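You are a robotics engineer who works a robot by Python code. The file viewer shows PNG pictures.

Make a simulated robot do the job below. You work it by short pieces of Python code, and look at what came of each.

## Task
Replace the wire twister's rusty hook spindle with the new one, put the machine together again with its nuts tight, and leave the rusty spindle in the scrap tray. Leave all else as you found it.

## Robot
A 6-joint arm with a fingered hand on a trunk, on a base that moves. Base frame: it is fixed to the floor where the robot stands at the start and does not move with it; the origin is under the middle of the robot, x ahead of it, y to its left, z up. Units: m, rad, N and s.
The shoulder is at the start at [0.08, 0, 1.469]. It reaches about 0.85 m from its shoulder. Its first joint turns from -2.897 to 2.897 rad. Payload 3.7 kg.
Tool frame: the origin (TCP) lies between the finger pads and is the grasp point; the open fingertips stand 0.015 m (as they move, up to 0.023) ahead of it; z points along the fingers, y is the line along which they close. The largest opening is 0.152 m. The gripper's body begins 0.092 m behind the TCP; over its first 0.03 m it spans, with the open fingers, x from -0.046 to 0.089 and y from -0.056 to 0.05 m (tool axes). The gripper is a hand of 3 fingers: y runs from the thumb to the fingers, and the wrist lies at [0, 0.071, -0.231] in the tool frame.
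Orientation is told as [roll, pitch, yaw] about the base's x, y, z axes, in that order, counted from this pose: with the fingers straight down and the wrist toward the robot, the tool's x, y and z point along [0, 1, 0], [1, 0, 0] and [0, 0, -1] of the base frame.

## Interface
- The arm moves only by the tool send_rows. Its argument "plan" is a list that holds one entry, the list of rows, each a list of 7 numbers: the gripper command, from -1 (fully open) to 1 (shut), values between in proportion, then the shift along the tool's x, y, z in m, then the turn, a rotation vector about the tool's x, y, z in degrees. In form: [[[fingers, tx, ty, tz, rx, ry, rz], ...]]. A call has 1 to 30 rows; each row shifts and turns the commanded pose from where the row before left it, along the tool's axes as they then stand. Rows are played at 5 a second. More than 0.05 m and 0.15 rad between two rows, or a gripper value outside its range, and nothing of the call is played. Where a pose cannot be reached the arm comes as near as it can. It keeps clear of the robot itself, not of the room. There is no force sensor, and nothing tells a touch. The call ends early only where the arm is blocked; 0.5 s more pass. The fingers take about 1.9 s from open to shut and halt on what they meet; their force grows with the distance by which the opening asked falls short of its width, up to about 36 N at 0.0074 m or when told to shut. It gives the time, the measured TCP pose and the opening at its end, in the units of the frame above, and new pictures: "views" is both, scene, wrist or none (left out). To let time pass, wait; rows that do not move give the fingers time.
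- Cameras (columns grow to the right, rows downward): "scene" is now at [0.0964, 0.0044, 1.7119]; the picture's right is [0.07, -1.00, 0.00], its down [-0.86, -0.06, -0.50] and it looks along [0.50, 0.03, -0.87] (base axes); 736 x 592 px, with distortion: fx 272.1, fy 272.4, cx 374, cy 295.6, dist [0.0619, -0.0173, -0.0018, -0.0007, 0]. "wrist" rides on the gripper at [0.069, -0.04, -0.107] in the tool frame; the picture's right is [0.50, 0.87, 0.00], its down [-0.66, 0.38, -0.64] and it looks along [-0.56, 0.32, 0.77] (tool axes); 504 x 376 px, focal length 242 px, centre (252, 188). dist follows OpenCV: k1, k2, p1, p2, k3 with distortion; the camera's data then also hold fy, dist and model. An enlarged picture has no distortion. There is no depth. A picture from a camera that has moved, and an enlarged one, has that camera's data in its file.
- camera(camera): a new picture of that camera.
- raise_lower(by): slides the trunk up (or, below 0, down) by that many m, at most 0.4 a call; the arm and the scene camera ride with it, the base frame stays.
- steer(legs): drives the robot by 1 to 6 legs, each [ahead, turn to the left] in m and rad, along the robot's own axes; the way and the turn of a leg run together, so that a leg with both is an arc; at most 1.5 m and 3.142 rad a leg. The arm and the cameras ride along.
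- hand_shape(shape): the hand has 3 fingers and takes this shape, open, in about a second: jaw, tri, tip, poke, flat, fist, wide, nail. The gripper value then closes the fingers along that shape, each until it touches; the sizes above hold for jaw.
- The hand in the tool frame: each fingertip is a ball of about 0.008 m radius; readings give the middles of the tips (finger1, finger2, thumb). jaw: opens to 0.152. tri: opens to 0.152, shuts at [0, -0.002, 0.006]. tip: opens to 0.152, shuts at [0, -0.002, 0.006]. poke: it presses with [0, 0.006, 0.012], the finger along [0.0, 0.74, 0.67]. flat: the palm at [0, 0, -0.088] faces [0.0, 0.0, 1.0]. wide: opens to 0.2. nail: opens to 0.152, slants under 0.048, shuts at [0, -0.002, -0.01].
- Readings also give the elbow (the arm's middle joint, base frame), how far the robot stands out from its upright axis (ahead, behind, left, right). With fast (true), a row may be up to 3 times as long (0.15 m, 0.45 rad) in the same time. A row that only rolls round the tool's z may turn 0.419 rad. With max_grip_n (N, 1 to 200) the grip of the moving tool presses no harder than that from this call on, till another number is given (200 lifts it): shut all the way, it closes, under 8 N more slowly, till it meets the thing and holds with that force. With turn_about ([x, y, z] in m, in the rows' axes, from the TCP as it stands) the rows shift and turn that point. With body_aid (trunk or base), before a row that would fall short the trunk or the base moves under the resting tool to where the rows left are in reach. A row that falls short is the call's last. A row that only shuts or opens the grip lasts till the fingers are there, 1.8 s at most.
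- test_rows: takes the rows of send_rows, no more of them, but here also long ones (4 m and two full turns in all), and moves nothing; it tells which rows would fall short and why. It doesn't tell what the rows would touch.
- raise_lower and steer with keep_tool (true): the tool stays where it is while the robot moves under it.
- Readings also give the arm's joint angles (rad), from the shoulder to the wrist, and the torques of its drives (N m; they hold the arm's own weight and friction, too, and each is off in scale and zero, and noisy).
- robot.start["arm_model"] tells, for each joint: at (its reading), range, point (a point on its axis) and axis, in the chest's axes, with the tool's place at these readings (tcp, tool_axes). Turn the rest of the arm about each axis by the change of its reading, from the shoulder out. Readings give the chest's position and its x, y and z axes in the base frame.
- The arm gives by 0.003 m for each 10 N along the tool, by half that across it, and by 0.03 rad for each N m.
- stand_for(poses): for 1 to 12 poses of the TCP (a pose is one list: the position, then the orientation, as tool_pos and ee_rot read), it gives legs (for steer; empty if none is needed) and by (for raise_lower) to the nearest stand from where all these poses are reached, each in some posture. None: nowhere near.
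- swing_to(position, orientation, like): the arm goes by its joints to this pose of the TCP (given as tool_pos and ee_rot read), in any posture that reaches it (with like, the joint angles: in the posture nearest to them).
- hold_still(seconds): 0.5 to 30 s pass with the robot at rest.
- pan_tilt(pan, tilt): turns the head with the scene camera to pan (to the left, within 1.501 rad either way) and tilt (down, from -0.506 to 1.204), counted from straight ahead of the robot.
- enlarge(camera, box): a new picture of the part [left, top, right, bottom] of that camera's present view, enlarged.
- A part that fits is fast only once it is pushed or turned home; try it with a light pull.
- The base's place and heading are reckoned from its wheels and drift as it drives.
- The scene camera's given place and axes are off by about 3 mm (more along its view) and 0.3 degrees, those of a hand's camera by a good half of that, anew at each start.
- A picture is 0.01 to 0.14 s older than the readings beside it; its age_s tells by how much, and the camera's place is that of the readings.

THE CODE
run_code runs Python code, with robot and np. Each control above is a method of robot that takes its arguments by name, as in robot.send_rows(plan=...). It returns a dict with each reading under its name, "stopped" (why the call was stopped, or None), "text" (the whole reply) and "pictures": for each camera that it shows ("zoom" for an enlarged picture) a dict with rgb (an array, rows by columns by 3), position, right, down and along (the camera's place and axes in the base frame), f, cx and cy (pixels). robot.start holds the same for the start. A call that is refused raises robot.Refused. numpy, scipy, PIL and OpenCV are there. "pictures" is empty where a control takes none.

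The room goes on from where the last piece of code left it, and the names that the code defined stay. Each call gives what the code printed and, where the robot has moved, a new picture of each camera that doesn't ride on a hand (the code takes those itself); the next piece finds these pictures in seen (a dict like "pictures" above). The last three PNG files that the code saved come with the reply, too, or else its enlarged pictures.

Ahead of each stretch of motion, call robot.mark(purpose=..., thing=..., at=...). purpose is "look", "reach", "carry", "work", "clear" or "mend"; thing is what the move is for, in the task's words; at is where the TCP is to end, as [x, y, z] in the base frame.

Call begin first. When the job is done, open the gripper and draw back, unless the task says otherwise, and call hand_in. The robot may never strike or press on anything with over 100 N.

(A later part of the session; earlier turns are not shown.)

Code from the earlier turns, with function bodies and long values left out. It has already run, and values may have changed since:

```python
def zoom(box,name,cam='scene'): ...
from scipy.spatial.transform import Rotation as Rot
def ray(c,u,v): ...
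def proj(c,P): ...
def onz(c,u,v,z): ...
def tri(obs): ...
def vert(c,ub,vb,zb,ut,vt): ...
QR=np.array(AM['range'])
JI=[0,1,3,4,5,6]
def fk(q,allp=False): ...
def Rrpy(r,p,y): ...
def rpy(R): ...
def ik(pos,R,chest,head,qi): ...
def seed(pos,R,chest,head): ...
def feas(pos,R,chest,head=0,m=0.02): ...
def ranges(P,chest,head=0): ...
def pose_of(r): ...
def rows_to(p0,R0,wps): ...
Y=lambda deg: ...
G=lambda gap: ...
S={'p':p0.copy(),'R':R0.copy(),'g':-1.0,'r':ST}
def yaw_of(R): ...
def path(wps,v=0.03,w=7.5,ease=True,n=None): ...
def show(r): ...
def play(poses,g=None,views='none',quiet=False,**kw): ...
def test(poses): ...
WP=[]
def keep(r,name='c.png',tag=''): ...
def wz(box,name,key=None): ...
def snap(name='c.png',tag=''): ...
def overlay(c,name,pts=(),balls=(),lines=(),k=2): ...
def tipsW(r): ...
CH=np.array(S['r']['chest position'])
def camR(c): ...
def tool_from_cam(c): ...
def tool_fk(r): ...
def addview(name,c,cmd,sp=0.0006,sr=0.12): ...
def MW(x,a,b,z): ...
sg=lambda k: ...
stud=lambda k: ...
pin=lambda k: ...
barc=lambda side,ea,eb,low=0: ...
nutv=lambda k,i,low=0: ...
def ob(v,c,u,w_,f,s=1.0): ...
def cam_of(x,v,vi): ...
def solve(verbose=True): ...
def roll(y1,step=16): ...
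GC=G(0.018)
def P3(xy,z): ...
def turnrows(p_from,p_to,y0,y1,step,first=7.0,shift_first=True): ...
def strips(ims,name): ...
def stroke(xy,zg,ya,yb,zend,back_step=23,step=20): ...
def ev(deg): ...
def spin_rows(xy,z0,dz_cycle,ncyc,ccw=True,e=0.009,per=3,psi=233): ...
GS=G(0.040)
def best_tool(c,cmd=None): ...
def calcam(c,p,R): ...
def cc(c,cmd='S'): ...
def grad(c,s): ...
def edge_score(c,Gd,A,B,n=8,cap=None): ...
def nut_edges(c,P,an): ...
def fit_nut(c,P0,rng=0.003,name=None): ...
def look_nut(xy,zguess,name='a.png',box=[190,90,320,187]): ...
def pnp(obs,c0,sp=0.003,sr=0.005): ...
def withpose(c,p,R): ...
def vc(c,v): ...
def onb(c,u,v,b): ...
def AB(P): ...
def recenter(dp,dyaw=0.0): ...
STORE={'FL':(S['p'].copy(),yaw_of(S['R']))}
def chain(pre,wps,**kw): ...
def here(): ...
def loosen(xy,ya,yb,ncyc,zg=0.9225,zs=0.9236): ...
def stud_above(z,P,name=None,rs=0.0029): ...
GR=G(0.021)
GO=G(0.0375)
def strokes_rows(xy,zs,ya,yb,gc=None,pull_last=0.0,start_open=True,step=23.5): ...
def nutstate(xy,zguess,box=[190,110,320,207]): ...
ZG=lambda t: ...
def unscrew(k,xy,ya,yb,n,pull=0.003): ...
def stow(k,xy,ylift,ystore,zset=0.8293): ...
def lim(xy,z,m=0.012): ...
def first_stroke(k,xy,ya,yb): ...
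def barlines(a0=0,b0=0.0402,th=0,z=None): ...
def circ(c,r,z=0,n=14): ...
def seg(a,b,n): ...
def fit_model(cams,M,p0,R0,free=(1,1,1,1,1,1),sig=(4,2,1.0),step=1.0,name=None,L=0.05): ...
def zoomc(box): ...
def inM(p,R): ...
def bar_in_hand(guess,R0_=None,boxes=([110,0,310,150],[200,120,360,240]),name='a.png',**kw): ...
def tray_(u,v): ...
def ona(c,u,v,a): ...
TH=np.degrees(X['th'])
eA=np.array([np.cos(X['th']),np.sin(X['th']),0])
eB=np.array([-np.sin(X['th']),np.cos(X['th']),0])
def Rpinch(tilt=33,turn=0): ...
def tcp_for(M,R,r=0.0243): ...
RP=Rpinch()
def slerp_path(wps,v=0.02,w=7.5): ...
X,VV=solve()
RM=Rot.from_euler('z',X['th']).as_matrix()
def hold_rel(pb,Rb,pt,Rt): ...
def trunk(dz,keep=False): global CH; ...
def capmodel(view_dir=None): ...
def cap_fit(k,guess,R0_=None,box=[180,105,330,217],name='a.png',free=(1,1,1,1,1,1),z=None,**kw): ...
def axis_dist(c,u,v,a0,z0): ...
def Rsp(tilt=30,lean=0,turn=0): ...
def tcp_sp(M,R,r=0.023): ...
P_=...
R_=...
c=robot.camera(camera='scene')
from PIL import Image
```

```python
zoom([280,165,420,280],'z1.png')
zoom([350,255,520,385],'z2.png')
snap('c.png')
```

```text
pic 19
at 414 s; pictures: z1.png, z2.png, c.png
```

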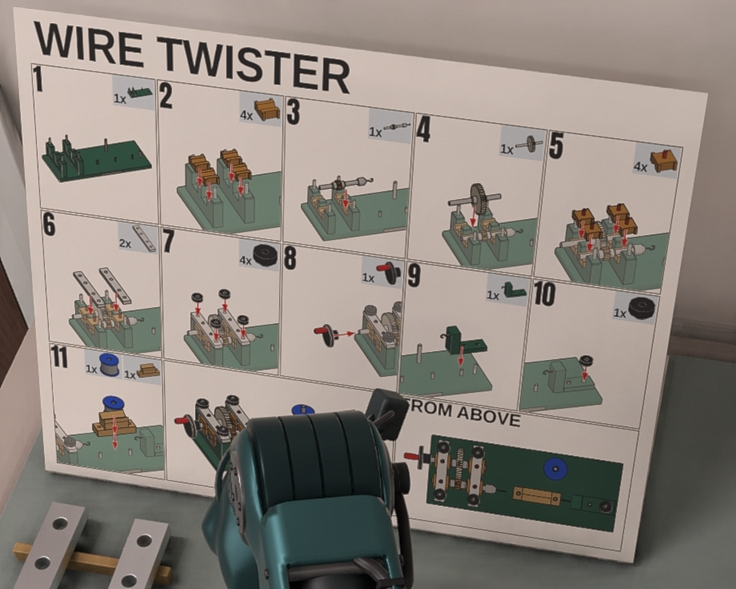

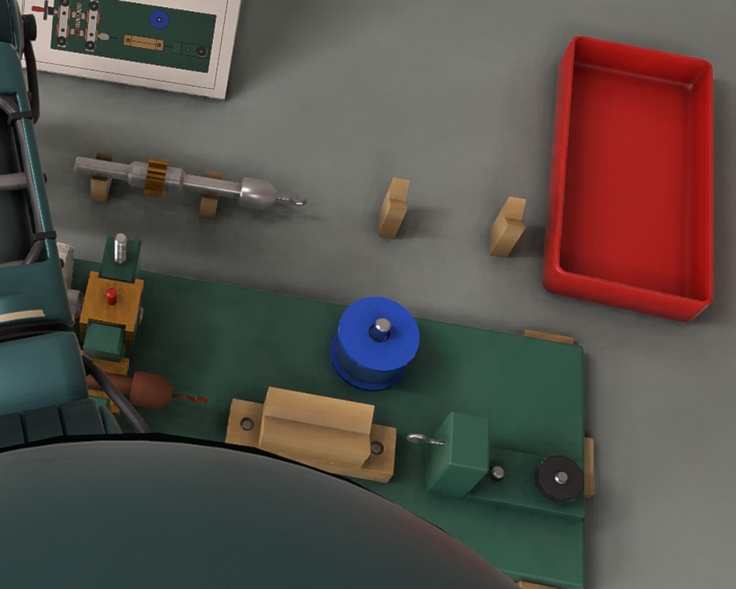

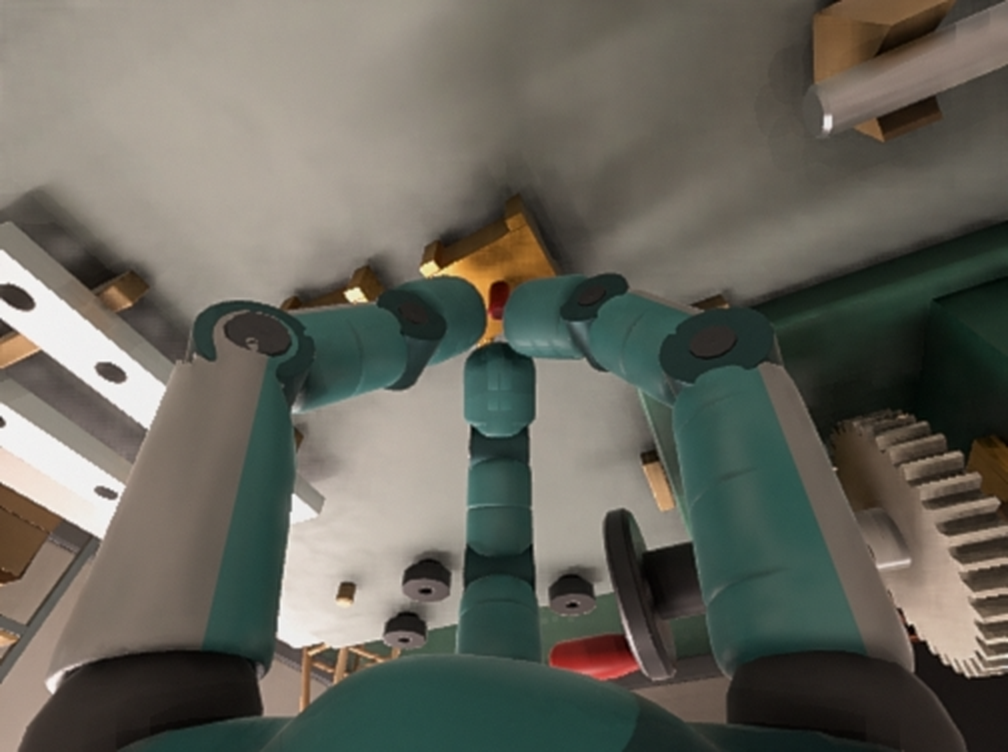

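```python
c=WP[-1]; pt,Rt=c['tool']
print(S['r']['fingertips'],S['r']['finger_gap'])
def toolray(u,v):
    o,d=ray(c,u,v); return Rt.T@(o-pt),Rt.T@d
for nm,ang,pts in (('left',None,[(254,335),(415,317),(150,680)]),('right',None,[(713,341),(592,295),(820,670)])):
    for angd in (30,-90):
        e=np.array([np.cos(np.radians(angd)),np.sin(np.radians(angd)),0]); n=np.array([-e[1],e[0],0])
        out=[]
        for (u,v) in pts:
            o,d=toolray(u/2,v/2); s=np.sign(o@n); t=(s*0.009-o@n)/(d@n); P=o+t*d; out.append((round(P@e,4),round(P[2],4)))
        print(nm,angd,out)
Mr=MW(X,-0.025,-0.076,0.878); Mn=MW(X,0.1565,-0.126,0.842)
for tilt in (25,30,35,40,45):
    for lean in (15,25,35,45):
        R=Rsp(tilt,lean); o=[]
        for M in (Mr,Mr+[0,0,0.07],Mn,Mn+[0,0,0.105]):
            q=seed(tcp_sp(M,R),R,CH,0); o.append(None if q is None else (q[[3,4,5,6]].round(2).tolist()))
        print(tilt,lean,o)
print(QR)
```

```text
[[0.0105, 0.0062, 0.0044], [-0.0097, 0.0063, 0.0045], [-0.0005, -0.0146, 0.0045]] 0.0183
left 30 [(np.float64(-0.1441), np.float64(0.0971)), (np.float64(-0.029), np.float64(0.0253)), (np.float64(-0.0794), np.float64(-0.0709))]
left -90 [(np.float64(0.0527), np.float64(-0.0428)), (np.float64(0.0283), np.float64(-0.0188)), (np.float64(0.0435), np.float64(-0.0908))]
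right 30 [(np.float64(0.0455), np.float64(-0.0395)), (np.float64(0.0277), np.float64(-0.0091)), (np.float64(0.0393), np.float64(-0.0893))]
right -90 [(np.float64(-0.0944), np.float64(0.0572)), (np.float64(-0.0288), np.float64(0.0388)), (np.float64(-0.064), np.float64(-0.0718))]
25 15 [[1.89, 1.22, -1.99, 1.38], [2.11, 1.34, -2.07, 1.67], [0.88, 1.11, -1.75, 1.03], [1.33, 1.21, -1.92, 1.43]]
25 25 [[1.93, 1.23, -1.96, 1.16], [2.16, 1.35, -2.04, 1.45], [1.02, 1.15, -1.73, 0.9], [1.45, 1.24, -1.89, 1.29]]
25 35 [[1.93, 1.24, -1.93, 0.92], [2.17, 1.35, -2.01, 1.21], [1.1, 1.19, -1.7, 0.73], [1.53, 1.27, -1.84, 1.12]]
25 45 [[1.89, 1.26, -1.92, 0.67], [2.15, 1.37, -1.99, 0.95], [1.11, 1.24, -1.67, 0.52], [1.56, 1.31, -1.79, 0.92]]
30 15 [[1.81, 1.29, -2.03, 1.35], [2.03, 1.43, -2.09, 1.64], [0.68, 1.15, -1.77, 0.92], [1.23, 1.28, -1.94, 1.38]]
30 25 [[1.84, 1.29, -2.02, 1.13], [2.08, 1.43, -2.08, 1.43], [0.85, 1.19, -1.78, 0.81], [1.35, 1.31, -1.92, 1.24]]
30 35 [[1.84, 1.3, -2.01, 0.9], [2.09, 1.43, -2.07, 1.2], [0.93, 1.23, -1.76, 0.64], [1.42, 1.34, -1.89, 1.07]]
30 45 [[1.81, 1.31, -2.01, 0.65], [2.08, 1.44, -2.06, 0.95], [0.94, 1.27, -1.74, 0.44], [1.45, 1.37, -1.85, 0.88]]
35 15 [[1.72, 1.36, -2.08, 1.32], [1.95, 1.51, -2.11, 1.62], None, [1.11, 1.34, -1.96, 1.32]]
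35 25 [[1.75, 1.36, -2.08, 1.11], [1.99, 1.51, -2.11, 1.41], [0.6, 1.21, -1.81, 0.67], [1.23, 1.37, -1.95, 1.18]]
35 35 [[1.75, 1.35, -2.08, 0.88], [2.01, 1.51, -2.12, 1.19], [0.71, 1.25, -1.81, 0.52], [1.3, 1.4, -1.93, 1.02]]
35 45 [[1.72, 1.35, -2.09, 0.64], [1.99, 1.5, -2.13, 0.94], [0.72, 1.27, -1.8, 0.32], [1.33, 1.41, -1.92, 0.82]]
40 15 [[1.62, 1.42, -2.12, 1.28], [1.87, 1.58, -2.13, 1.59], None, [0.97, 1.39, -1.99, 1.25]]
40 25 [[1.65, 1.41, -2.13, 1.08], [1.9, 1.58, -2.15, 1.39], None, [1.09, 1.42, -1.99, 1.12]]
40 35 [[1.65, 1.4, -2.14, 0.86], [1.91, 1.58, -2.16, 1.18], None, [1.16, 1.44, -1.98, 0.95]]
40 45 [[1.62, 1.38, -2.16, 0.62], [1.9, 1.56, -2.18, 0.94], None, [1.19, 1.45, -1.98, 0.76]]
45 15 [[1.51, 1.47, -2.15, 1.25], [1.78, 1.65, -2.16, 1.57], None, [0.79, 1.43, -2.02, 1.15]]
45 25 [[1.54, 1.46, -2.18, 1.05], [1.81, 1.65, -2.18, 1.37], None, [0.92, 1.45, -2.03, 1.03]]
45 35 [[1.54, 1.44, -2.2, 0.83], [1.82, 1.64, -2.21, 1.16], None, [0.99, 1.47, -2.04, 0.87]]
45 45 [[1.51, 1.41, -2.22, 0.59], [1.81, 1.61, -2.24, 0.93], None, [1.02, 1.47, -2.04, 0.68]]
[[-2.8623  2.8623]
 [-1.1519  2.1642]
 [ 0.      0.    ]
 [ 0.0349  2.5656]
 [-2.8623  2.8623]
 [-2.0071  0.9599]
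 [-3.002   3.002 ]]
at 414 s; pictures: none, as the robot has not moved
```

```python
FA={'thumb':-90,'f1':30,'f2':150}
def fdir(k): return np.array([np.cos(np.radians(FA[k])),np.sin(np.radians(FA[k])),0])
def Rsp2(k,tilt,lean,turn=0):
    psi={'thumb':270,'f2':150,'f1':30}[k]+TH
    return Rot.from_euler('z',turn,degrees=True).as_matrix()@Rot.from_rotvec(-eB*np.radians(lean)).as_matrix()@Rot.from_rotvec(eA*np.radians(tilt)).as_matrix()@Y(psi)
def tcp2(k,M,R,r=0.021): return np.array(M)-R@(-fdir(k)*r/2+[0,0,0.005])
for k in FA: print(k,(RM.T@Rsp2(k,0,0)@fdir(k)).round(2))
for k in ('f2','f1'):
  for tilt in (25,35,45):
    for lean in (0,15,30,45,55):
        R=Rsp2(k,tilt,lean); o=[]
        for M in (Mr,Mr+[0,0,0.07],Mn,Mn+[0,0,0.105]):
            q=seed(tcp2(k,M,R),R,CH,0); o.append(None if q is None else (q[[3,4,5,6]].round(2).tolist()))
        print(k,tilt,lean,o)
print(S['r']['joint angles'])
```

```text
thumb [-0.  1.  0.]
f1 [-0.  1.  0.]
f2 [-0.  1.  0.]
f2 25 0 [[2.17, 0.1, -1.43, -2.6], [2.37, 0.1, -1.72, -2.57], [1.36, 0.15, -1.16, -2.7], [1.66, 0.14, -1.52, -2.64]]
f2 25 15 [[2.23, 0.19, -1.04, -2.68], [2.46, 0.17, -1.34, -2.63], [1.54, 0.25, -0.91, -2.78], [1.85, 0.21, -1.28, -2.68]]
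f2 25 30 [[2.18, 0.44, -0.61, -2.95], [2.44, 0.32, -0.87, -2.8], [1.58, 0.49, -0.58, -3.01], [1.94, 0.33, -0.95, -2.79]]
f2 25 45 [[2.03, 1.42, -0.37, 2.33], [2.31, 0.91, -0.47, 2.89], [1.48, 1.34, -0.33, 2.42], [1.9, 0.62, -0.57, -3.08]]
f2 25 55 [[1.87, 2.09, -0.53, 1.64], [2.17, 1.67, -0.46, 2.11], [1.34, 2.19, -0.43, 1.57], [1.82, 1.17, -0.38, 2.66]]
f2 35 0 [[2.1, 0.34, -1.43, -2.68], [2.31, 0.34, -1.7, -2.58], [1.26, 0.36, -1.15, -2.78], [1.59, 0.33, -1.5, -2.65]]
f2 35 15 [[2.15, 0.51, -1.12, -2.88], [2.38, 0.46, -1.38, -2.74], [1.43, 0.53, -0.93, -2.94], [1.76, 0.44, -1.27, -2.74]]
f2 35 30 [[2.1, 0.88, -0.85, 2.98], [2.36, 0.73, -1.04, -3.06], [1.46, 0.86, -0.69, 3.01], [1.83, 0.62, -0.99, -2.92]]
f2 35 45 [[1.95, 1.45, -0.81, 2.36], [2.23, 1.23, -0.87, 2.69], [1.36, 1.51, -0.58, 2.32], [1.8, 0.98, -0.72, 2.97]]
f2 35 55 [[1.81, 1.77, -0.94, 2.0], [2.11, 1.59, -0.91, 2.3], [1.21, 1.98, -0.68, 1.82], [1.71, 1.41, -0.62, 2.53]]
f2 45 0 [[2.0, 0.55, -1.45, -2.75], [2.21, 0.55, -1.69, -2.61], [1.1, 0.57, -1.13, -2.88], [1.48, 0.52, -1.47, -2.67]]
f2 45 15 [[2.04, 0.75, -1.22, -3.01], [2.27, 0.71, -1.43, -2.82], [1.26, 0.78, -0.97, -3.09], [1.63, 0.65, -1.27, -2.8]]
f2 45 30 [[1.98, 1.08, -1.07, 2.87], [2.24, 0.98, -1.21, 3.13], [1.27, 1.12, -0.83, 2.82], [1.69, 0.87, -1.05, -3.04]]
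f2 45 45 [[1.84, 1.47, -1.09, 2.41], [2.13, 1.35, -1.13, 2.69], [1.16, 1.61, -0.81, 2.27], [1.65, 1.23, -0.87, 2.84]]
f2 45 55 [[1.7, 1.7, -1.19, 2.14], [2.01, 1.6, -1.17, 2.41], [1.0, 1.93, -0.92, 1.89], [1.56, 1.55, -0.84, 2.48]]
f1 25 0 [[1.77, -0.03, -2.55, -0.76], [1.94, -0.04, -2.8, -0.78], None, [0.9, -0.07, -2.33, -0.84]]
f1 25 15 [[2.01, -0.0, -2.36, -0.77], [2.19, -0.0, -2.64, -0.77], [1.03, -0.02, -1.94, -0.83], [1.37, -0.03, -2.31, -0.85]]
f1 25 30 [[2.17, 0.03, -2.08, -0.78], [2.37, 0.03, -2.38, -0.77], [1.37, 0.02, -1.8, -0.86], [1.67, 0.02, -2.17, -0.85]]
f1 25 45 [[2.23, 0.07, -1.68, -0.83], [2.46, 0.07, -1.99, -0.81], [1.54, 0.07, -1.54, -0.89], [1.86, 0.08, -1.92, -0.86]]
f1 25 55 [[2.21, 0.11, -1.38, -0.89], [2.45, 0.11, -1.67, -0.86], [1.58, 0.12, -1.31, -0.93], [1.92, 0.12, -1.7, -0.88]]
f1 35 0 [[1.7, 0.11, -2.52, -0.83], [1.89, 0.18, -2.77, -0.76], None, [0.77, 0.07, -2.27, -0.9]]
f1 35 15 [[1.94, 0.13, -2.34, -0.89], [2.13, 0.19, -2.61, -0.82], [0.87, 0.1, -1.88, -0.97], [1.27, 0.12, -2.28, -0.92]]
f1 35 30 [[2.09, 0.17, -2.08, -0.97], [2.3, 0.21, -2.36, -0.9], [1.24, 0.15, -1.78, -1.02], [1.57, 0.18, -2.14, -0.95]]
f1 35 45 [[2.15, 0.23, -1.74, -1.1], [2.38, 0.26, -2.02, -1.02], [1.42, 0.23, -1.54, -1.09], [1.75, 0.24, -1.92, -1.01]]
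f1 35 55 [[2.14, 0.31, -1.49, -1.23], [2.38, 0.32, -1.76, -1.14], [1.46, 0.3, -1.34, -1.17], [1.82, 0.29, -1.72, -1.06]]
f1 45 0 [[1.6, 0.23, -2.48, -0.92], [1.81, 0.36, -2.73, -0.78], None, [0.51, 0.17, -2.14, -1.01]]
f1 45 15 [[1.83, 0.25, -2.33, -1.02], [2.02, 0.35, -2.58, -0.89], [0.54, 0.2, -1.74, -1.13], [1.11, 0.25, -2.22, -1.02]]
f1 45 30 [[1.97, 0.29, -2.1, -1.14], [2.18, 0.36, -2.36, -1.03], [1.03, 0.27, -1.73, -1.19], [1.41, 0.31, -2.11, -1.07]]
f1 45 45 [[2.04, 0.37, -1.82, -1.3], [2.26, 0.41, -2.08, -1.19], [1.23, 0.36, -1.55, -1.29], [1.6, 0.38, -1.91, -1.15]]
f1 45 55 [[2.03, 0.45, -1.62, -1.45], [2.27, 0.47, -1.87, -1.33], [1.28, 0.44, -1.38, -1.4], [1.67, 0.43, -1.74, -1.23]]
[-0.265, 0.398, 0.0, 1.37, 0.168, -1.094, 2.88]
at 414 s; pictures: none, as the robot has not moved
```

```python
for dz in (0.03,0.06,0.095,0.105):
  for tilt in (28,32,35):
    for lean in (10,20,35):
        R=Rsp(tilt,lean); o=[]
        for M in (Mr,Mr+[0,0,0.03],Mr+[0,0,0.07],MW(X,0.06,-0.1,0.948),Mn+[0,0,0.105],Mn+[0,0,0.05],Mn):
            q=seed(tcp_sp(M,R),R,CH+[0,0,dz],0); o.append(None if q is None else (round(q[5],2),round(q[3],2)))
        print(dz,tilt,lean,[None if x is None else (float(x[0]),float(x[1])) for x in o])
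```

```text
0.03 28 10 [(-1.99, 1.7), (-2.03, 1.81), (-2.07, 1.94), (-2.01, 1.62), (-1.91, 1.09), (-1.81, 0.8), None]
0.03 28 20 [(-1.97, 1.75), (-2.01, 1.86), (-2.05, 2.0), (-1.98, 1.7), (-1.89, 1.23), (-1.8, 0.98), (-1.69, 0.6)]
0.03 28 35 [(-1.95, 1.76), (-1.98, 1.88), (-2.02, 2.02), (-1.93, 1.77), (-1.84, 1.36), (-1.77, 1.12), (-1.68, 0.79)]
0.03 32 10 [(-2.02, 1.63), (-2.06, 1.74), (-2.09, 1.88), (-2.02, 1.55), (-1.92, 0.98), (-1.82, 0.62), None]
0.03 32 20 [(-2.01, 1.68), (-2.05, 1.79), (-2.08, 1.93), (-2.0, 1.63), (-1.91, 1.13), (-1.83, 0.85), None]
0.03 32 35 [(-2.01, 1.68), (-2.04, 1.81), (-2.07, 1.96), (-1.97, 1.69), (-1.88, 1.26), (-1.81, 0.99), (-1.71, 0.55)]
0.03 35 10 [(-2.05, 1.57), (-2.08, 1.69), (-2.1, 1.83), (-2.03, 1.49), (-1.93, 0.9), (-1.81, 0.39), None]
0.03 35 20 [(-2.05, 1.62), (-2.08, 1.74), (-2.1, 1.88), (-2.02, 1.57), (-1.93, 1.05), (-1.85, 0.71), None]
0.03 35 35 [(-2.05, 1.62), (-2.08, 1.75), (-2.11, 1.9), (-2.01, 1.63), (-1.91, 1.18), (-1.85, 0.87), None]
0.06 28 10 [(-1.95, 1.58), (-1.99, 1.7), (-2.04, 1.84), (-1.97, 1.52), (-1.86, 0.95), (-1.72, 0.52), None]
0.06 28 20 [(-1.93, 1.63), (-1.97, 1.75), (-2.02, 1.9), (-1.95, 1.6), (-1.84, 1.11), (-1.74, 0.79), None]
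0.06 28 35 [(-1.91, 1.63), (-1.95, 1.76), (-1.99, 1.92), (-1.9, 1.66), (-1.8, 1.24), (-1.72, 0.94), (-1.57, 0.35)]
0.06 32 10 [(-1.99, 1.5), (-2.02, 1.63), (-2.07, 1.78), (-1.99, 1.44), (-1.88, 0.82), None, None]
0.06 32 20 [(-1.98, 1.55), (-2.01, 1.68), (-2.06, 1.83), (-1.98, 1.52), (-1.87, 0.99), (-1.76, 0.58), None]
0.06 32 35 [(-1.97, 1.55), (-2.01, 1.68), (-2.05, 1.85), (-1.95, 1.58), (-1.85, 1.12), (-1.76, 0.77), None]
0.06 35 10 [(-2.01, 1.44), (-2.05, 1.57), (-2.08, 1.73), (-2.01, 1.38), (-1.88, 0.7), None, None]
0.06 35 20 [(-2.01, 1.48), (-2.05, 1.62), (-2.08, 1.77), (-2.0, 1.46), (-1.89, 0.89), None, None]
0.06 35 35 [(-2.02, 1.48), (-2.05, 1.62), (-2.09, 1.79), (-1.98, 1.51), (-1.88, 1.03), (-1.79, 0.6), None]
0.095 28 10 [(-1.89, 1.42), (-1.94, 1.56), (-2.0, 1.72), (-1.93, 1.38), (-1.79, 0.72), None, None]
0.095 28 20 [(-1.87, 1.47), (-1.92, 1.6), (-1.98, 1.77), (-1.9, 1.47), (-1.79, 0.93), None, None]
0.095 28 35 [(-1.85, 1.46), (-1.9, 1.6), (-1.95, 1.78), (-1.86, 1.52), (-1.75, 1.06), (-1.64, 0.64), None]
0.095 32 10 [(-1.93, 1.33), (-1.98, 1.48), (-2.03, 1.65), (-1.95, 1.3), (-1.79, 0.51), None, None]
0.095 32 20 [(-1.92, 1.38), (-1.97, 1.52), (-2.02, 1.7), (-1.94, 1.38), (-1.81, 0.77), None, None]
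0.095 32 35 [(-1.92, 1.37), (-1.96, 1.52), (-2.01, 1.71), (-1.91, 1.43), (-1.8, 0.92), None, None]
0.095 35 10 [(-1.96, 1.26), (-2.01, 1.41), (-2.05, 1.59), (-1.97, 1.23), None, None, None]
0.095 35 20 [(-1.96, 1.3), (-2.01, 1.46), (-2.05, 1.64), (-1.97, 1.31), (-1.83, 0.61), None, None]
0.095 35 35 [(-1.96, 1.3), (-2.01, 1.46), (-2.06, 1.65), (-1.95, 1.36), (-1.83, 0.8), None, None]
0.105 28 10 [(-1.87, 1.37), (-1.92, 1.51), (-1.98, 1.68), (-1.91, 1.34), (-1.76, 0.63), None, None]
0.105 28 20 [(-1.85, 1.42), (-1.9, 1.56), (-1.96, 1.73), (-1.89, 1.43), (-1.77, 0.86), None, None]
0.105 28 35 [(-1.84, 1.4), (-1.88, 1.56), (-1.94, 1.74), (-1.85, 1.48), (-1.74, 1.0), (-1.6, 0.49), None]
0.105 32 10 [(-1.91, 1.28), (-1.96, 1.43), (-2.02, 1.61), (-1.94, 1.25), None, None, None]
0.105 32 20 [(-1.91, 1.32), (-1.96, 1.48), (-2.01, 1.66), (-1.93, 1.34), (-1.79, 0.69), None, None]
0.105 32 35 [(-1.9, 1.31), (-1.95, 1.47), (-2.0, 1.66), (-1.9, 1.39), (-1.78, 0.85), None, None]
0.105 35 10 [(-1.94, 1.2), (-1.99, 1.36), (-2.04, 1.55), (-1.96, 1.18), None, None, None]
0.105 35 20 [(-1.95, 1.25), (-1.99, 1.41), (-2.04, 1.6), (-1.95, 1.26), (-1.79, 0.48), None, None]
0.105 35 35 [(-1.95, 1.24), (-2.0, 1.41), (-2.05, 1.6), (-1.94, 1.31), (-1.81, 0.71), None, None]
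at 414 s; pictures: none, as the robot has not moved
```

```python
def qs(p,R,dz):
    q=seed(p,R,CH+[0,0,dz],0); return None if q is None else q[[1,3,4,5,6]].round(2).tolist()
for dz in (0,0.02,0.03,0.04):
    print('dz',dz)
    for lean,turn,a in ((0,-93,0.19),(10,-93,0.19),(20,-93,0.19),(10,-93,0.18),(10,-85,0.18)):
        R=Rsp(28,lean,turn); M=MW(X,a,-0.403,0.828); print('  tray',lean,turn,a,qs(tcp_sp(M,R),R,dz),qs(tcp_sp(M+[0,0,0.06],R),R,dz))
    print('  capL',qs(STORE['capL'],Y(263),dz),'capR',qs(STORE['capR'],Y(209),dz),'barL',qs(STORE['barL'],RP,dz),'barR',qs(STORE['barR'],RP,dz))
    for tilt,lean in ((28,30),(28,35),(28,42),(26,35),(26,42)):
        R=Rsp(tilt,lean); print('  mach',tilt,lean,[qs(tcp_sp(MW(X,-0.025,b,z),R),R,dz)[3] for b,z in ((-0.08,0.8795),(-0.08,0.89),(-0.08,0.91),(-0.08,0.945),(-0.13,0.92),(-0.18,0.92),(-0.18,0.945))],'new',qs(tcp_sp(MW(X,0.1565,-0.13,0.8435),R),R,dz))
print(QR[5], robot.start['arm_model'])
```

```text
dz 0
  tray 0 -93 0.19 [0.52, 0.85, 1.19, -0.65, 1.75] [0.47, 1.17, 0.92, -0.78, 2.11]
  tray 10 -93 0.19 [0.44, 0.98, 1.09, -0.55, 1.73] [0.41, 1.27, 0.8, -0.7, 2.08]
  tray 20 -93 0.19 [0.39, 1.04, 1.02, -0.44, 1.65] [0.35, 1.32, 0.68, -0.6, 2.03]
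  tray 10 -93 0.18 [0.41, 1.03, 1.07, -0.57, 1.75] [0.38, 1.31, 0.8, -0.72, 2.08]
  tray 10 -85 0.18 [0.46, 0.95, 1.18, -0.73, 1.57] [0.42, 1.25, 0.96, -0.85, 1.89]
  capL [0.64, 0.89, 0.67, -1.28, 1.85] capR [0.39, 1.32, 0.18, -1.04, 2.86] barL [0.72, 0.65, 0.41, -0.88, 1.43] barR [0.51, 1.05, 0.41, -1.09, 1.42]
  mach 28 30 [-2.0, -2.01, -2.03, -2.06, -2.18, -2.29, -2.3] new [0.43, 0.97, 1.2, -1.76, 0.77]
  mach 28 35 [-2.0, -2.01, -2.03, -2.05, -2.18, -2.29, -2.3] new [0.39, 1.0, 1.22, -1.75, 0.68]
  mach 28 42 [-1.99, -2.0, -2.02, -2.05, -2.18, -2.29, -2.3] new [0.35, 1.01, 1.24, -1.73, 0.54]
  mach 26 35 [-1.97, -1.98, -2.0, -2.03, -2.16, -2.27, -2.28] new [0.37, 1.06, 1.2, -1.72, 0.71]
  mach 26 42 [-1.96, -1.97, -1.99, -2.02, -2.15, -2.26, -2.28] new [0.32, 1.08, 1.23, -1.7, 0.57]
dz 0.02
  tray 0 -93 0.19 [0.56, 0.69, 1.35, -0.61, 1.56] [0.48, 1.08, 0.99, -0.73, 2.02]
  tray 10 -93 0.19 [0.47, 0.84, 1.25, -0.51, 1.54] [0.41, 1.18, 0.87, -0.65, 1.98]
  tray 20 -93 0.19 [0.42, 0.91, 1.22, -0.39, 1.43] [0.36, 1.24, 0.76, -0.54, 1.94]
  tray 10 -93 0.18 [0.44, 0.91, 1.21, -0.53, 1.58] [0.38, 1.23, 0.87, -0.67, 1.99]
  tray 10 -85 0.18 [0.49, 0.81, 1.3, -0.69, 1.42] [0.42, 1.16, 1.02, -0.81, 1.8]
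  capL [0.66, 0.76, 0.69, -1.21, 1.79] capR [0.39, 1.24, 0.19, -0.96, 2.84] barL [0.81, 0.38, 0.49, -0.72, 1.33] barR [0.53, 0.94, 0.43, -1.0, 1.37]
  mach 28 30 [-1.98, -1.99, -2.01, -2.05, -2.16, -2.27, -2.29] new [0.46, 0.83, 1.18, -1.72, 0.67]
  mach 28 35 [-1.97, -1.99, -2.01, -2.04, -2.16, -2.27, -2.29] new [0.43, 0.87, 1.2, -1.71, 0.58]
  mach 28 42 [-1.97, -1.98, -2.0, -2.03, -2.16, -2.27, -2.29] new [0.39, 0.88, 1.23, -1.69, 0.44]
  mach 26 35 [-1.94, -1.95, -1.98, -2.01, -2.14, -2.25, -2.27] new [0.39, 0.94, 1.19, -1.69, 0.62]
  mach 26 42 [-1.93, -1.95, -1.97, -2.0, -2.13, -2.25, -2.27] new [0.35, 0.95, 1.22, -1.67, 0.48]
dz 0.03
  tray 0 -93 0.19 [0.6, 0.58, 1.46, -0.6, 1.43] [0.49, 1.03, 1.03, -0.71, 1.96]
  tray 10 -93 0.19 [0.5, 0.76, 1.35, -0.49, 1.42] [0.42, 1.14, 0.92, -0.62, 1.93]
  tray 20 -93 0.19 [0.43, 0.84, 1.35, -0.38, 1.29] [0.36, 1.19, 0.81, -0.52, 1.88]
  tray 10 -93 0.18 [0.46, 0.83, 1.3, -0.51, 1.48] [0.39, 1.18, 0.91, -0.64, 1.94]
  tray 10 -85 0.18 [0.51, 0.73, 1.37, -0.68, 1.32] [0.43, 1.12, 1.05, -0.79, 1.75]
  capL [0.68, 0.69, 0.7, -1.16, 1.75] capR [0.4, 1.2, 0.2, -0.92, 2.83] barL None barR [0.54, 0.88, 0.45, -0.96, 1.35]
  mach 28 30 [-1.97, -1.98, -2.0, -2.04, -2.16, -2.26, -2.28] new [0.49, 0.75, 1.17, -1.7, 0.61]
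  mach 28 35 [-1.96, -1.97, -2.0, -2.03, -2.15, -2.26, -2.28] new [0.45, 0.78, 1.19, -1.69, 0.53]
  mach 28 42 [-1.96, -1.97, -1.99, -2.02, -2.15, -2.26, -2.28] new [0.41, 0.79, 1.22, -1.68, 0.38]
  mach 26 35 [-1.93, -1.94, -1.97, -2.0, -2.13, -2.24, -2.26] new [0.41, 0.87, 1.18, -1.67, 0.57]
  mach 26 42 [-1.92, -1.93, -1.96, -1.99, -2.12, -2.24, -2.26] new [0.37, 0.88, 1.22, -1.65, 0.43]
dz 0.04
  tray 0 -93 0.19 [0.66, 0.41, 1.62, -0.6, 1.23] [0.49, 0.98, 1.08, -0.69, 1.9]
  tray 10 -93 0.19 [0.53, 0.67, 1.48, -0.48, 1.28] [0.42, 1.09, 0.97, -0.6, 1.87]
  tray 20 -93 0.19 [0.46, 0.75, 1.5, -0.37, 1.12] [0.37, 1.14, 0.87, -0.49, 1.81]
  tray 10 -93 0.18 [0.48, 0.75, 1.41, -0.5, 1.35] [0.39, 1.14, 0.95, -0.62, 1.88]
  tray 10 -85 0.18 [0.55, 0.63, 1.46, -0.67, 1.21] [0.44, 1.07, 1.09, -0.77, 1.69]
  capL [0.71, 0.59, 0.72, -1.11, 1.7] capR [0.4, 1.15, 0.2, -0.88, 2.82] barL None barR [0.56, 0.81, 0.46, -0.91, 1.32]
  mach 28 30 [-1.95, -1.97, -1.99, -2.03, -2.14, -2.25, -2.28] new [0.52, 0.65, 1.16, -1.67, 0.55]
  mach 28 35 [-1.95, -1.96, -1.99, -2.02, -2.14, -2.25, -2.27] new [0.48, 0.69, 1.19, -1.66, 0.46]
  mach 28 42 [-1.94, -1.96, -1.98, -2.02, -2.14, -2.25, -2.27] new [0.44, 0.7, 1.22, -1.65, 0.32]
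  mach 26 35 [-1.92, -1.93, -1.95, -1.99, -2.12, -2.23, -2.25] new [0.43, 0.79, 1.18, -1.64, 0.52]
  mach 26 42 [-1.91, -1.92, -1.95, -1.98, -2.11, -2.22, -2.25] new [0.39, 0.79, 1.21, -1.63, 0.37]
[-2.0071  0.9599] {'at': [-0.0178, 0.12863, 0.0, 1.16274, 0.01292, -1.98915, 0.0192], 'range': [[-2.86234, 2.86234], [-1.15192, 2.16421], [0.0, 0.0], [0.03491, 2.56563], [-2.86234, 2.86234], [-2.00713, 0.95993], [-3.00197, 3.00197]], 'point': [[0.08, 0.0, 0.0983], [0.08, 0.0, 0.0001], [0.0931, 0.0002, -0.1015], [0.1585, 0.0014, -0.3339], [0.2293, 0.0027, -0.3907], [0.4004, 0.0057, -0.4398], [0.3554, 0.0057, -0.4935]], 'axis': [[0.0, 0.0, -1.0], [0.0178, -0.9998, 0.0], [0.0, 0.0, 0.0], [0.0178, -0.9998, 0.0], [0.961, 0.0171, -0.2759], [0.0142, -0.9998, -0.0124], [-0.6427, 0.0004, -0.7661]], 'slides': [False, False, False, False, False, False, False], 'tcp': [0.3297, 0.0058, -0.6704], 'tool_axes': [[0.0005, 1.0, 0.0001], [1.0, -0.0005, 0.0002], [0.0002, 0.0001, -1.0]]}
at 414 s; pictures: none, as the robot has not moved
```

```python
def tcp_sp(M,R,r=0.020): return np.array(M)-R@np.array([0,r/2,0.005])
RS=Rsp(30,12); Mr=MW(X,-0.025,-0.079,0.879); pS=tcp_sp(Mr,RS)
robot.mark(purpose='clear',thing='near right bearing cap',at=list(S['p']+[0,0,0.104]))
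trunk(0.104)
R1=Rsp(14,6,-18); R2=Rsp(25,11,-2)
wps=[(MW(X,0.06,0.0,0.965),R1),(tcp_sp(Mr+[0,0,0.072],R2)+0.012*eA,R2),(pS+[0,0,0.028],RS)]
ps=slerp_path(wps,v=0.035,w=8)
print(len(ps),[qs(p,R,0) for p,R in ps[::2]]); t=test(ps); print(t)
if t.startswith('every'):
    robot.mark(purpose='reach',thing='rusty hook spindle',at=list(pS))
    r=play(ps,g=G(0.040)); c=snap('c.png','above rusty chuck')
```

```text
t 416.0 pos [0.6905 0.1449 0.9612] rpy [  -0.11   -0.34 -151.32] yaw 208.68 gap 0.0196 stop None
   cmd-meas mm [0.  0.9 2.2] deg [ 0.07 -0.36  0.32] tips [[0.0159, 0.0093, 0.0062], [-0.0163, 0.009, 0.0063], [0.0001, -0.0186, 0.0062]] chest [0.1345, 0.0004, 1.4777]
   q [-0.265, 0.4, 0.0, 1.368, 0.168, -1.093, 2.882] tq [-0.31, 11.48, 0.75, 5.95, 0.06, 0.34, -0.03]
10 [[0.3, 1.51, 0.31, -1.12, 2.67], [0.15, 1.69, 0.61, -1.23, 2.26], [0.06, 1.76, 0.87, -1.43, 1.86], [-0.02, 1.77, 1.1, -1.74, 1.5], [-0.01, 1.6, 1.17, -1.94, 1.22]]
every row is in reach
fingertips at the last pose, as now bent (base frame): [[0.524, -0.012, 0.91], [0.493, -0.008, 0.903], [0.509, 0.014, 0.92]]
t 418.7 pos [ 0.5089 -0.006   0.9154] rpy [ 13.81  29.22 -90.53] yaw 269.47 gap 0.04 stop None
   cmd-meas mm [-1.1  1.1  0.7] deg [0.06 0.02 0.07] tips [[0.0239, 0.0139, 0.0055], [-0.0239, 0.0139, 0.006], [-0.0004, -0.0283, 0.0057]] chest [0.1341, 0.0003, 1.4777]
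   q [0.639, 0.005, 0.0, 1.468, 1.159, -1.941, 1.098] tq [0.07, 5.63, 0.79, 4.41, 1.01, -0.46, -0.15]
pic 20 above rusty chuck
at 419 s; pictures: scene, c.png
```

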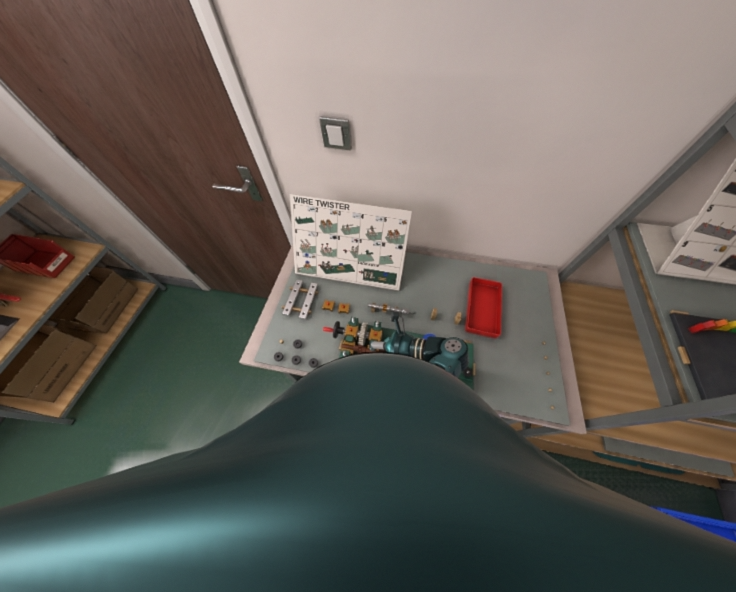

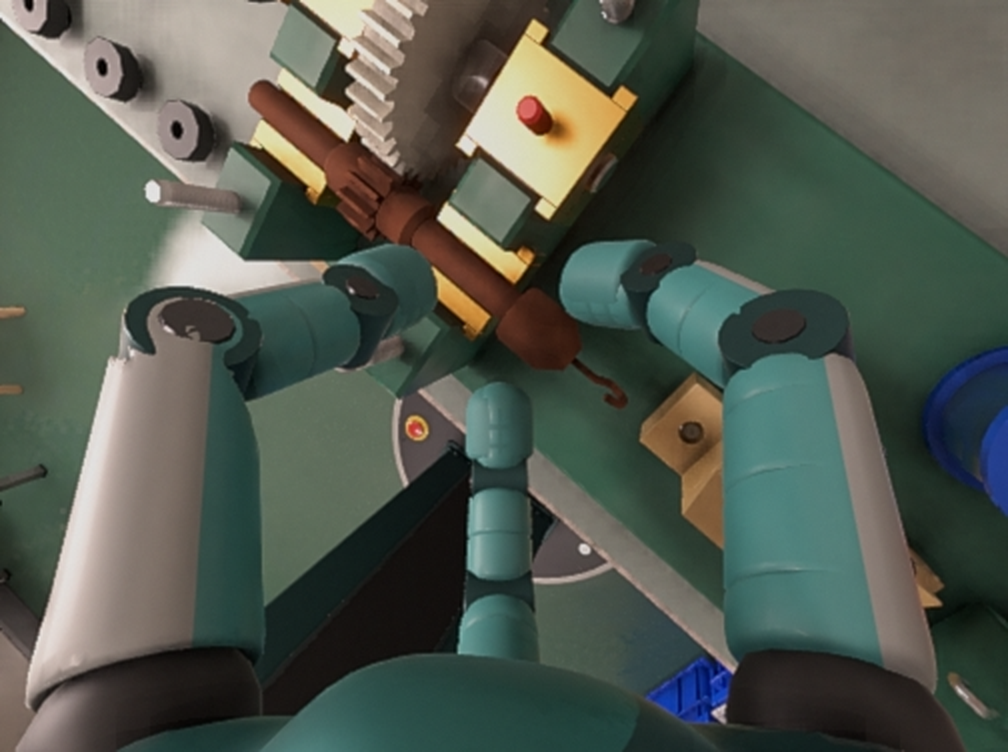

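```python
PROF=[(0.0605,0.0215,0.006),(0.018,0.008,0.0095),(-0.008,-0.018,0.0095),(-0.0215,-0.062,0.006),(-0.067,-0.081,0.011)]
def sp_edges(c,p,R,prof=PROF,rings=((0.062,0.005),(-0.082,0.011),(-0.066,0.011),(0.018,0.0095),(-0.018,0.0095))):
    """silhouette lines, in the spindle's frame (axis = y, origin = pinion centre)"""
    o=R.T@(np.array(c['position'])-p); d=np.hypot(o[0],o[2]); ph=np.arctan2(o[2],o[0]); E=[]
    for b0,b1,r in prof:
        for s in (1,-1):
            t=ph+s*np.arccos(r/d); E+=seg([r*np.cos(t),b0,r*np.sin(t)],[r*np.cos(t),b1,r*np.sin(t)],max(1,int(abs(b1-b0)/0.006)))
    for b,r in rings:
        ts=ph+np.linspace(-1,1,9)*np.arccos(r/d); V=np.c_[r*np.cos(ts),np.full(9,b),r*np.sin(ts)]; E+=list(zip(V[:-1],V[1:]))
    return np.array(E)
z=zoomc([110,20,350,215]); ZR0=z; cz=cc(z)
p0=MW(X,-0.025,0,0.878); E=sp_edges(cz,p0,RM)
overlay(cz,'a.png',lines=[e@RM.T+p0 for e in E],pts=[Mr,MW(X,-0.025,-0.090,0.878),MW(X,-0.025,-0.113,0.878)],k=2)
Image.fromarray(z['rgb']).resize((z['rgb'].shape[1]*2,z['rgb'].shape[0]*2),Image.BICUBIC).save('b.png'); print(z['rgb'].shape)
```

```text
(376, 504, 3)
at 419 s; pictures: a.png, b.png
```

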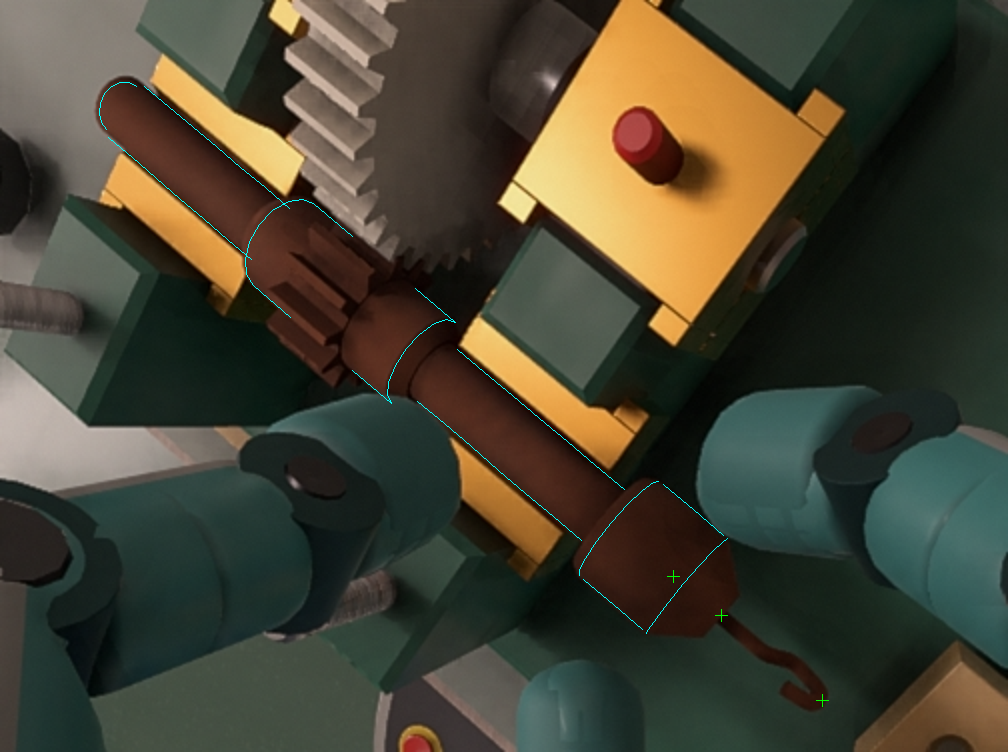

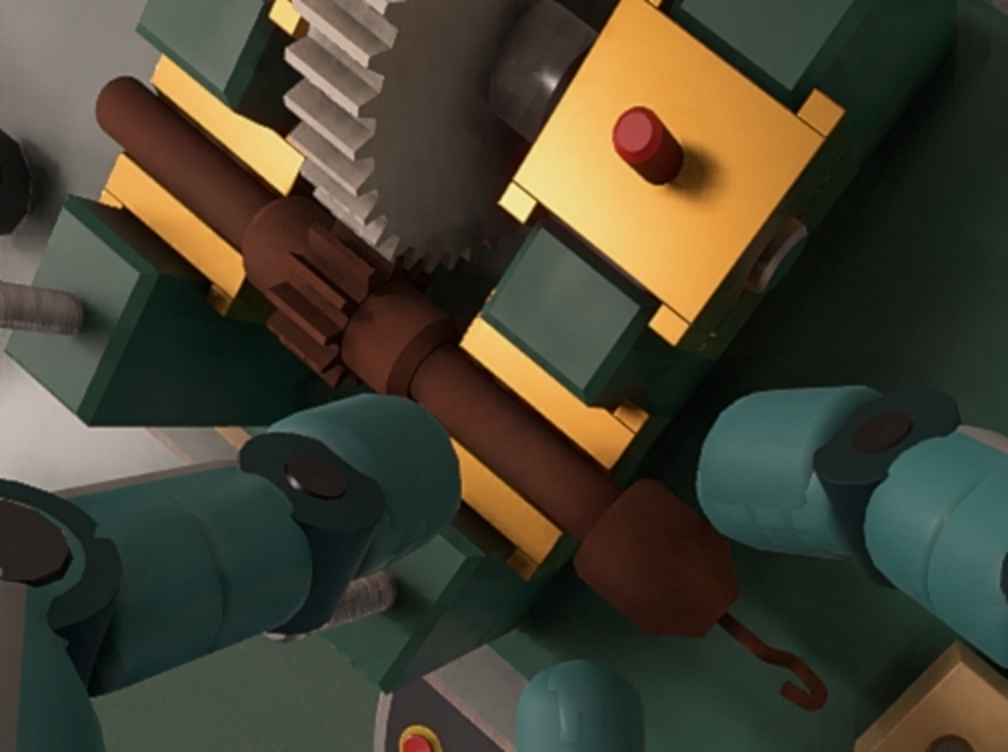

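```python
OFF=np.array([-0.0009,0.0009,0.0004])
pG=pS+OFF
robot.mark(purpose='reach',thing='rusty hook spindle',at=list(pG))
ps=[(pG+[0,0,0.016],RS),(pG+[0,0,0.005],RS),(pG,RS)]
r=play(ps+[ps[-1]],g=[G(0.040)]*3+[1.0],max_grip_n=25)
c=snap('c.png','rusty gripped'); print([AB(t).round(4) for t in tipsW(r)])
z=zoomc([90,0,370,215]); ZR1=z; cz=cc(z); E=sp_edges(cz,p0,RM)
overlay(cz,'a.png',lines=[e@RM.T+p0 for e in E],pts=[MW(X,-0.025,-0.113,0.878)],k=2)
```

```text
t 421.2 pos [ 0.5061 -0.003   0.8904] rpy [ 13.98  29.28 -90.47] yaw 269.53 gap 0.0166 stop None
   cmd-meas mm [ 0.8 -1.  -1.9] deg [0.   0.17 0.1 ] tips [[0.0177, 0.0103, 0.0053], [-0.017, 0.0108, 0.0062], [-0.0004, -0.0122, 0.0063]] chest [0.1351, -0.0004, 1.4772]
   q [0.639, 0.023, 0.0, 1.344, 1.127, -1.899, 0.995] tq [0.17, 5.03, 0.82, 3.71, -0.07, 0.1, -0.12]
pic 21 rusty gripped
[array([-0.0095, -0.0775,  0.8846]), array([-0.0432, -0.0774,  0.8763]), array([-0.0294, -0.0575,  0.8909])]
at 421 s; pictures: scene, c.png, a.png
```

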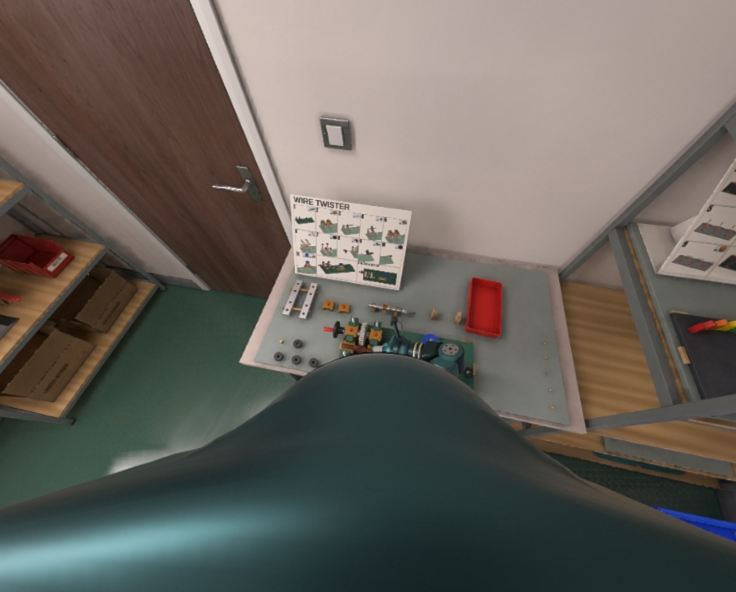

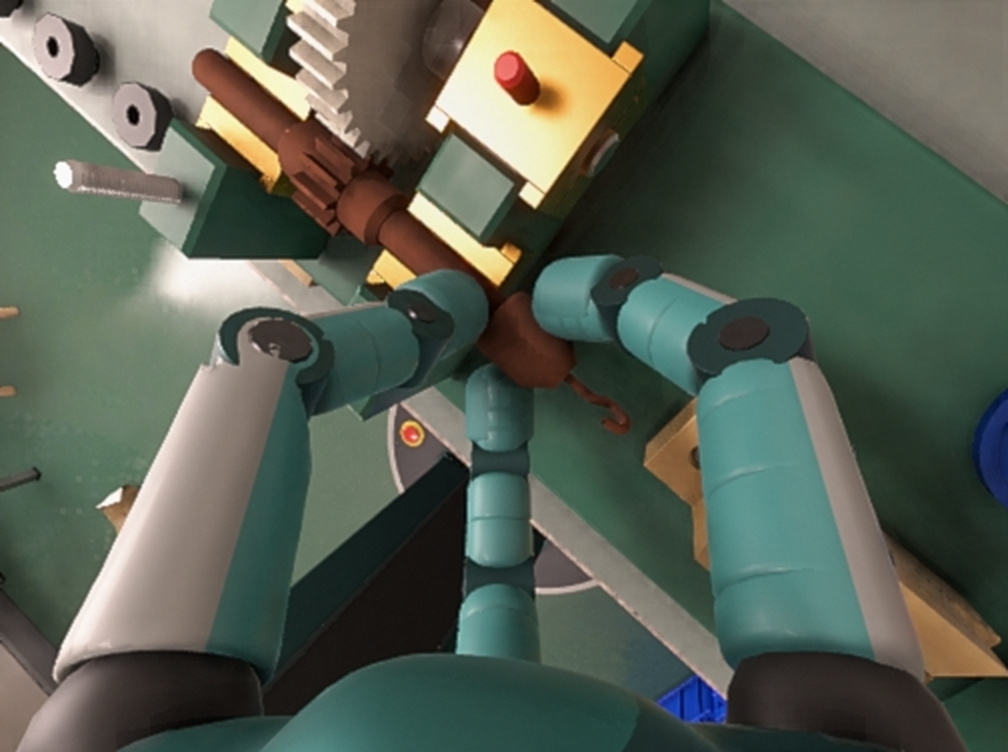

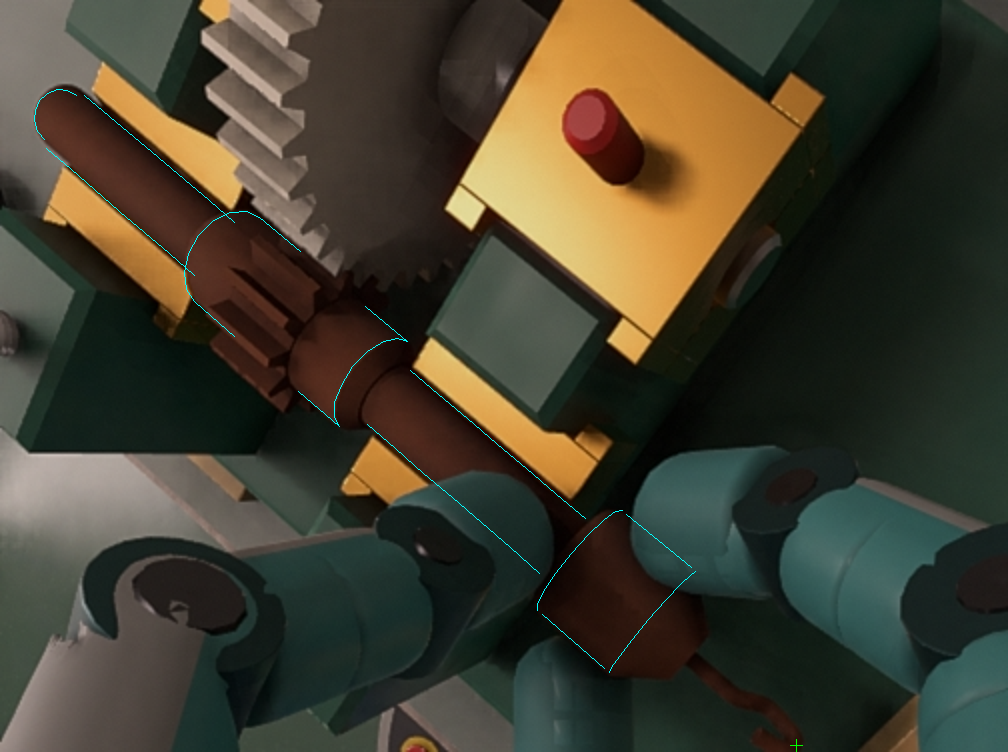

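```python
robot.mark(purpose='carry',thing='rusty hook spindle',at=list(pG+[0,0,0.022]))
ps=[(pG+[0,0,d],RS) for d in (0.004,0.010,0.017,0.022)]
r=play(ps); print([AB(t).round(4) for t in tipsW(r)])
z=zoomc([90,0,370,215]); ZR2=z; cz=cc(z); p1=p0+[0,0,0.021]; E=sp_edges(cz,p1,RM)
overlay(cz,'a.png',lines=[e@RM.T+p1 for e in E],k=2)
```

```text
t 422.5 pos [ 0.5063 -0.0035  0.911 ] rpy [ 13.69  29.16 -90.7 ] yaw 269.3 gap 0.0167 stop None
   cmd-meas mm [ 0.6 -0.5 -0.5] deg [ 0.12 -0.09  0.19] tips [[0.0152, 0.0087, 0.0048], [-0.0167, 0.0088, 0.0048], [0.0003, -0.0088, 0.0034]] chest [0.1359, 0.0003, 1.4769]
   q [0.637, 0.0, 0.0, 1.457, 1.154, -1.932, 1.084] tq [-0.09, 5.98, 0.77, 4.61, 1.19, -0.44, -0.2]
[array([-0.012 , -0.0768,  0.9058]), array([-0.0432, -0.0769,  0.8992]), array([-0.0286, -0.0623,  0.9125])]
at 422 s; pictures: scene, a.png
```

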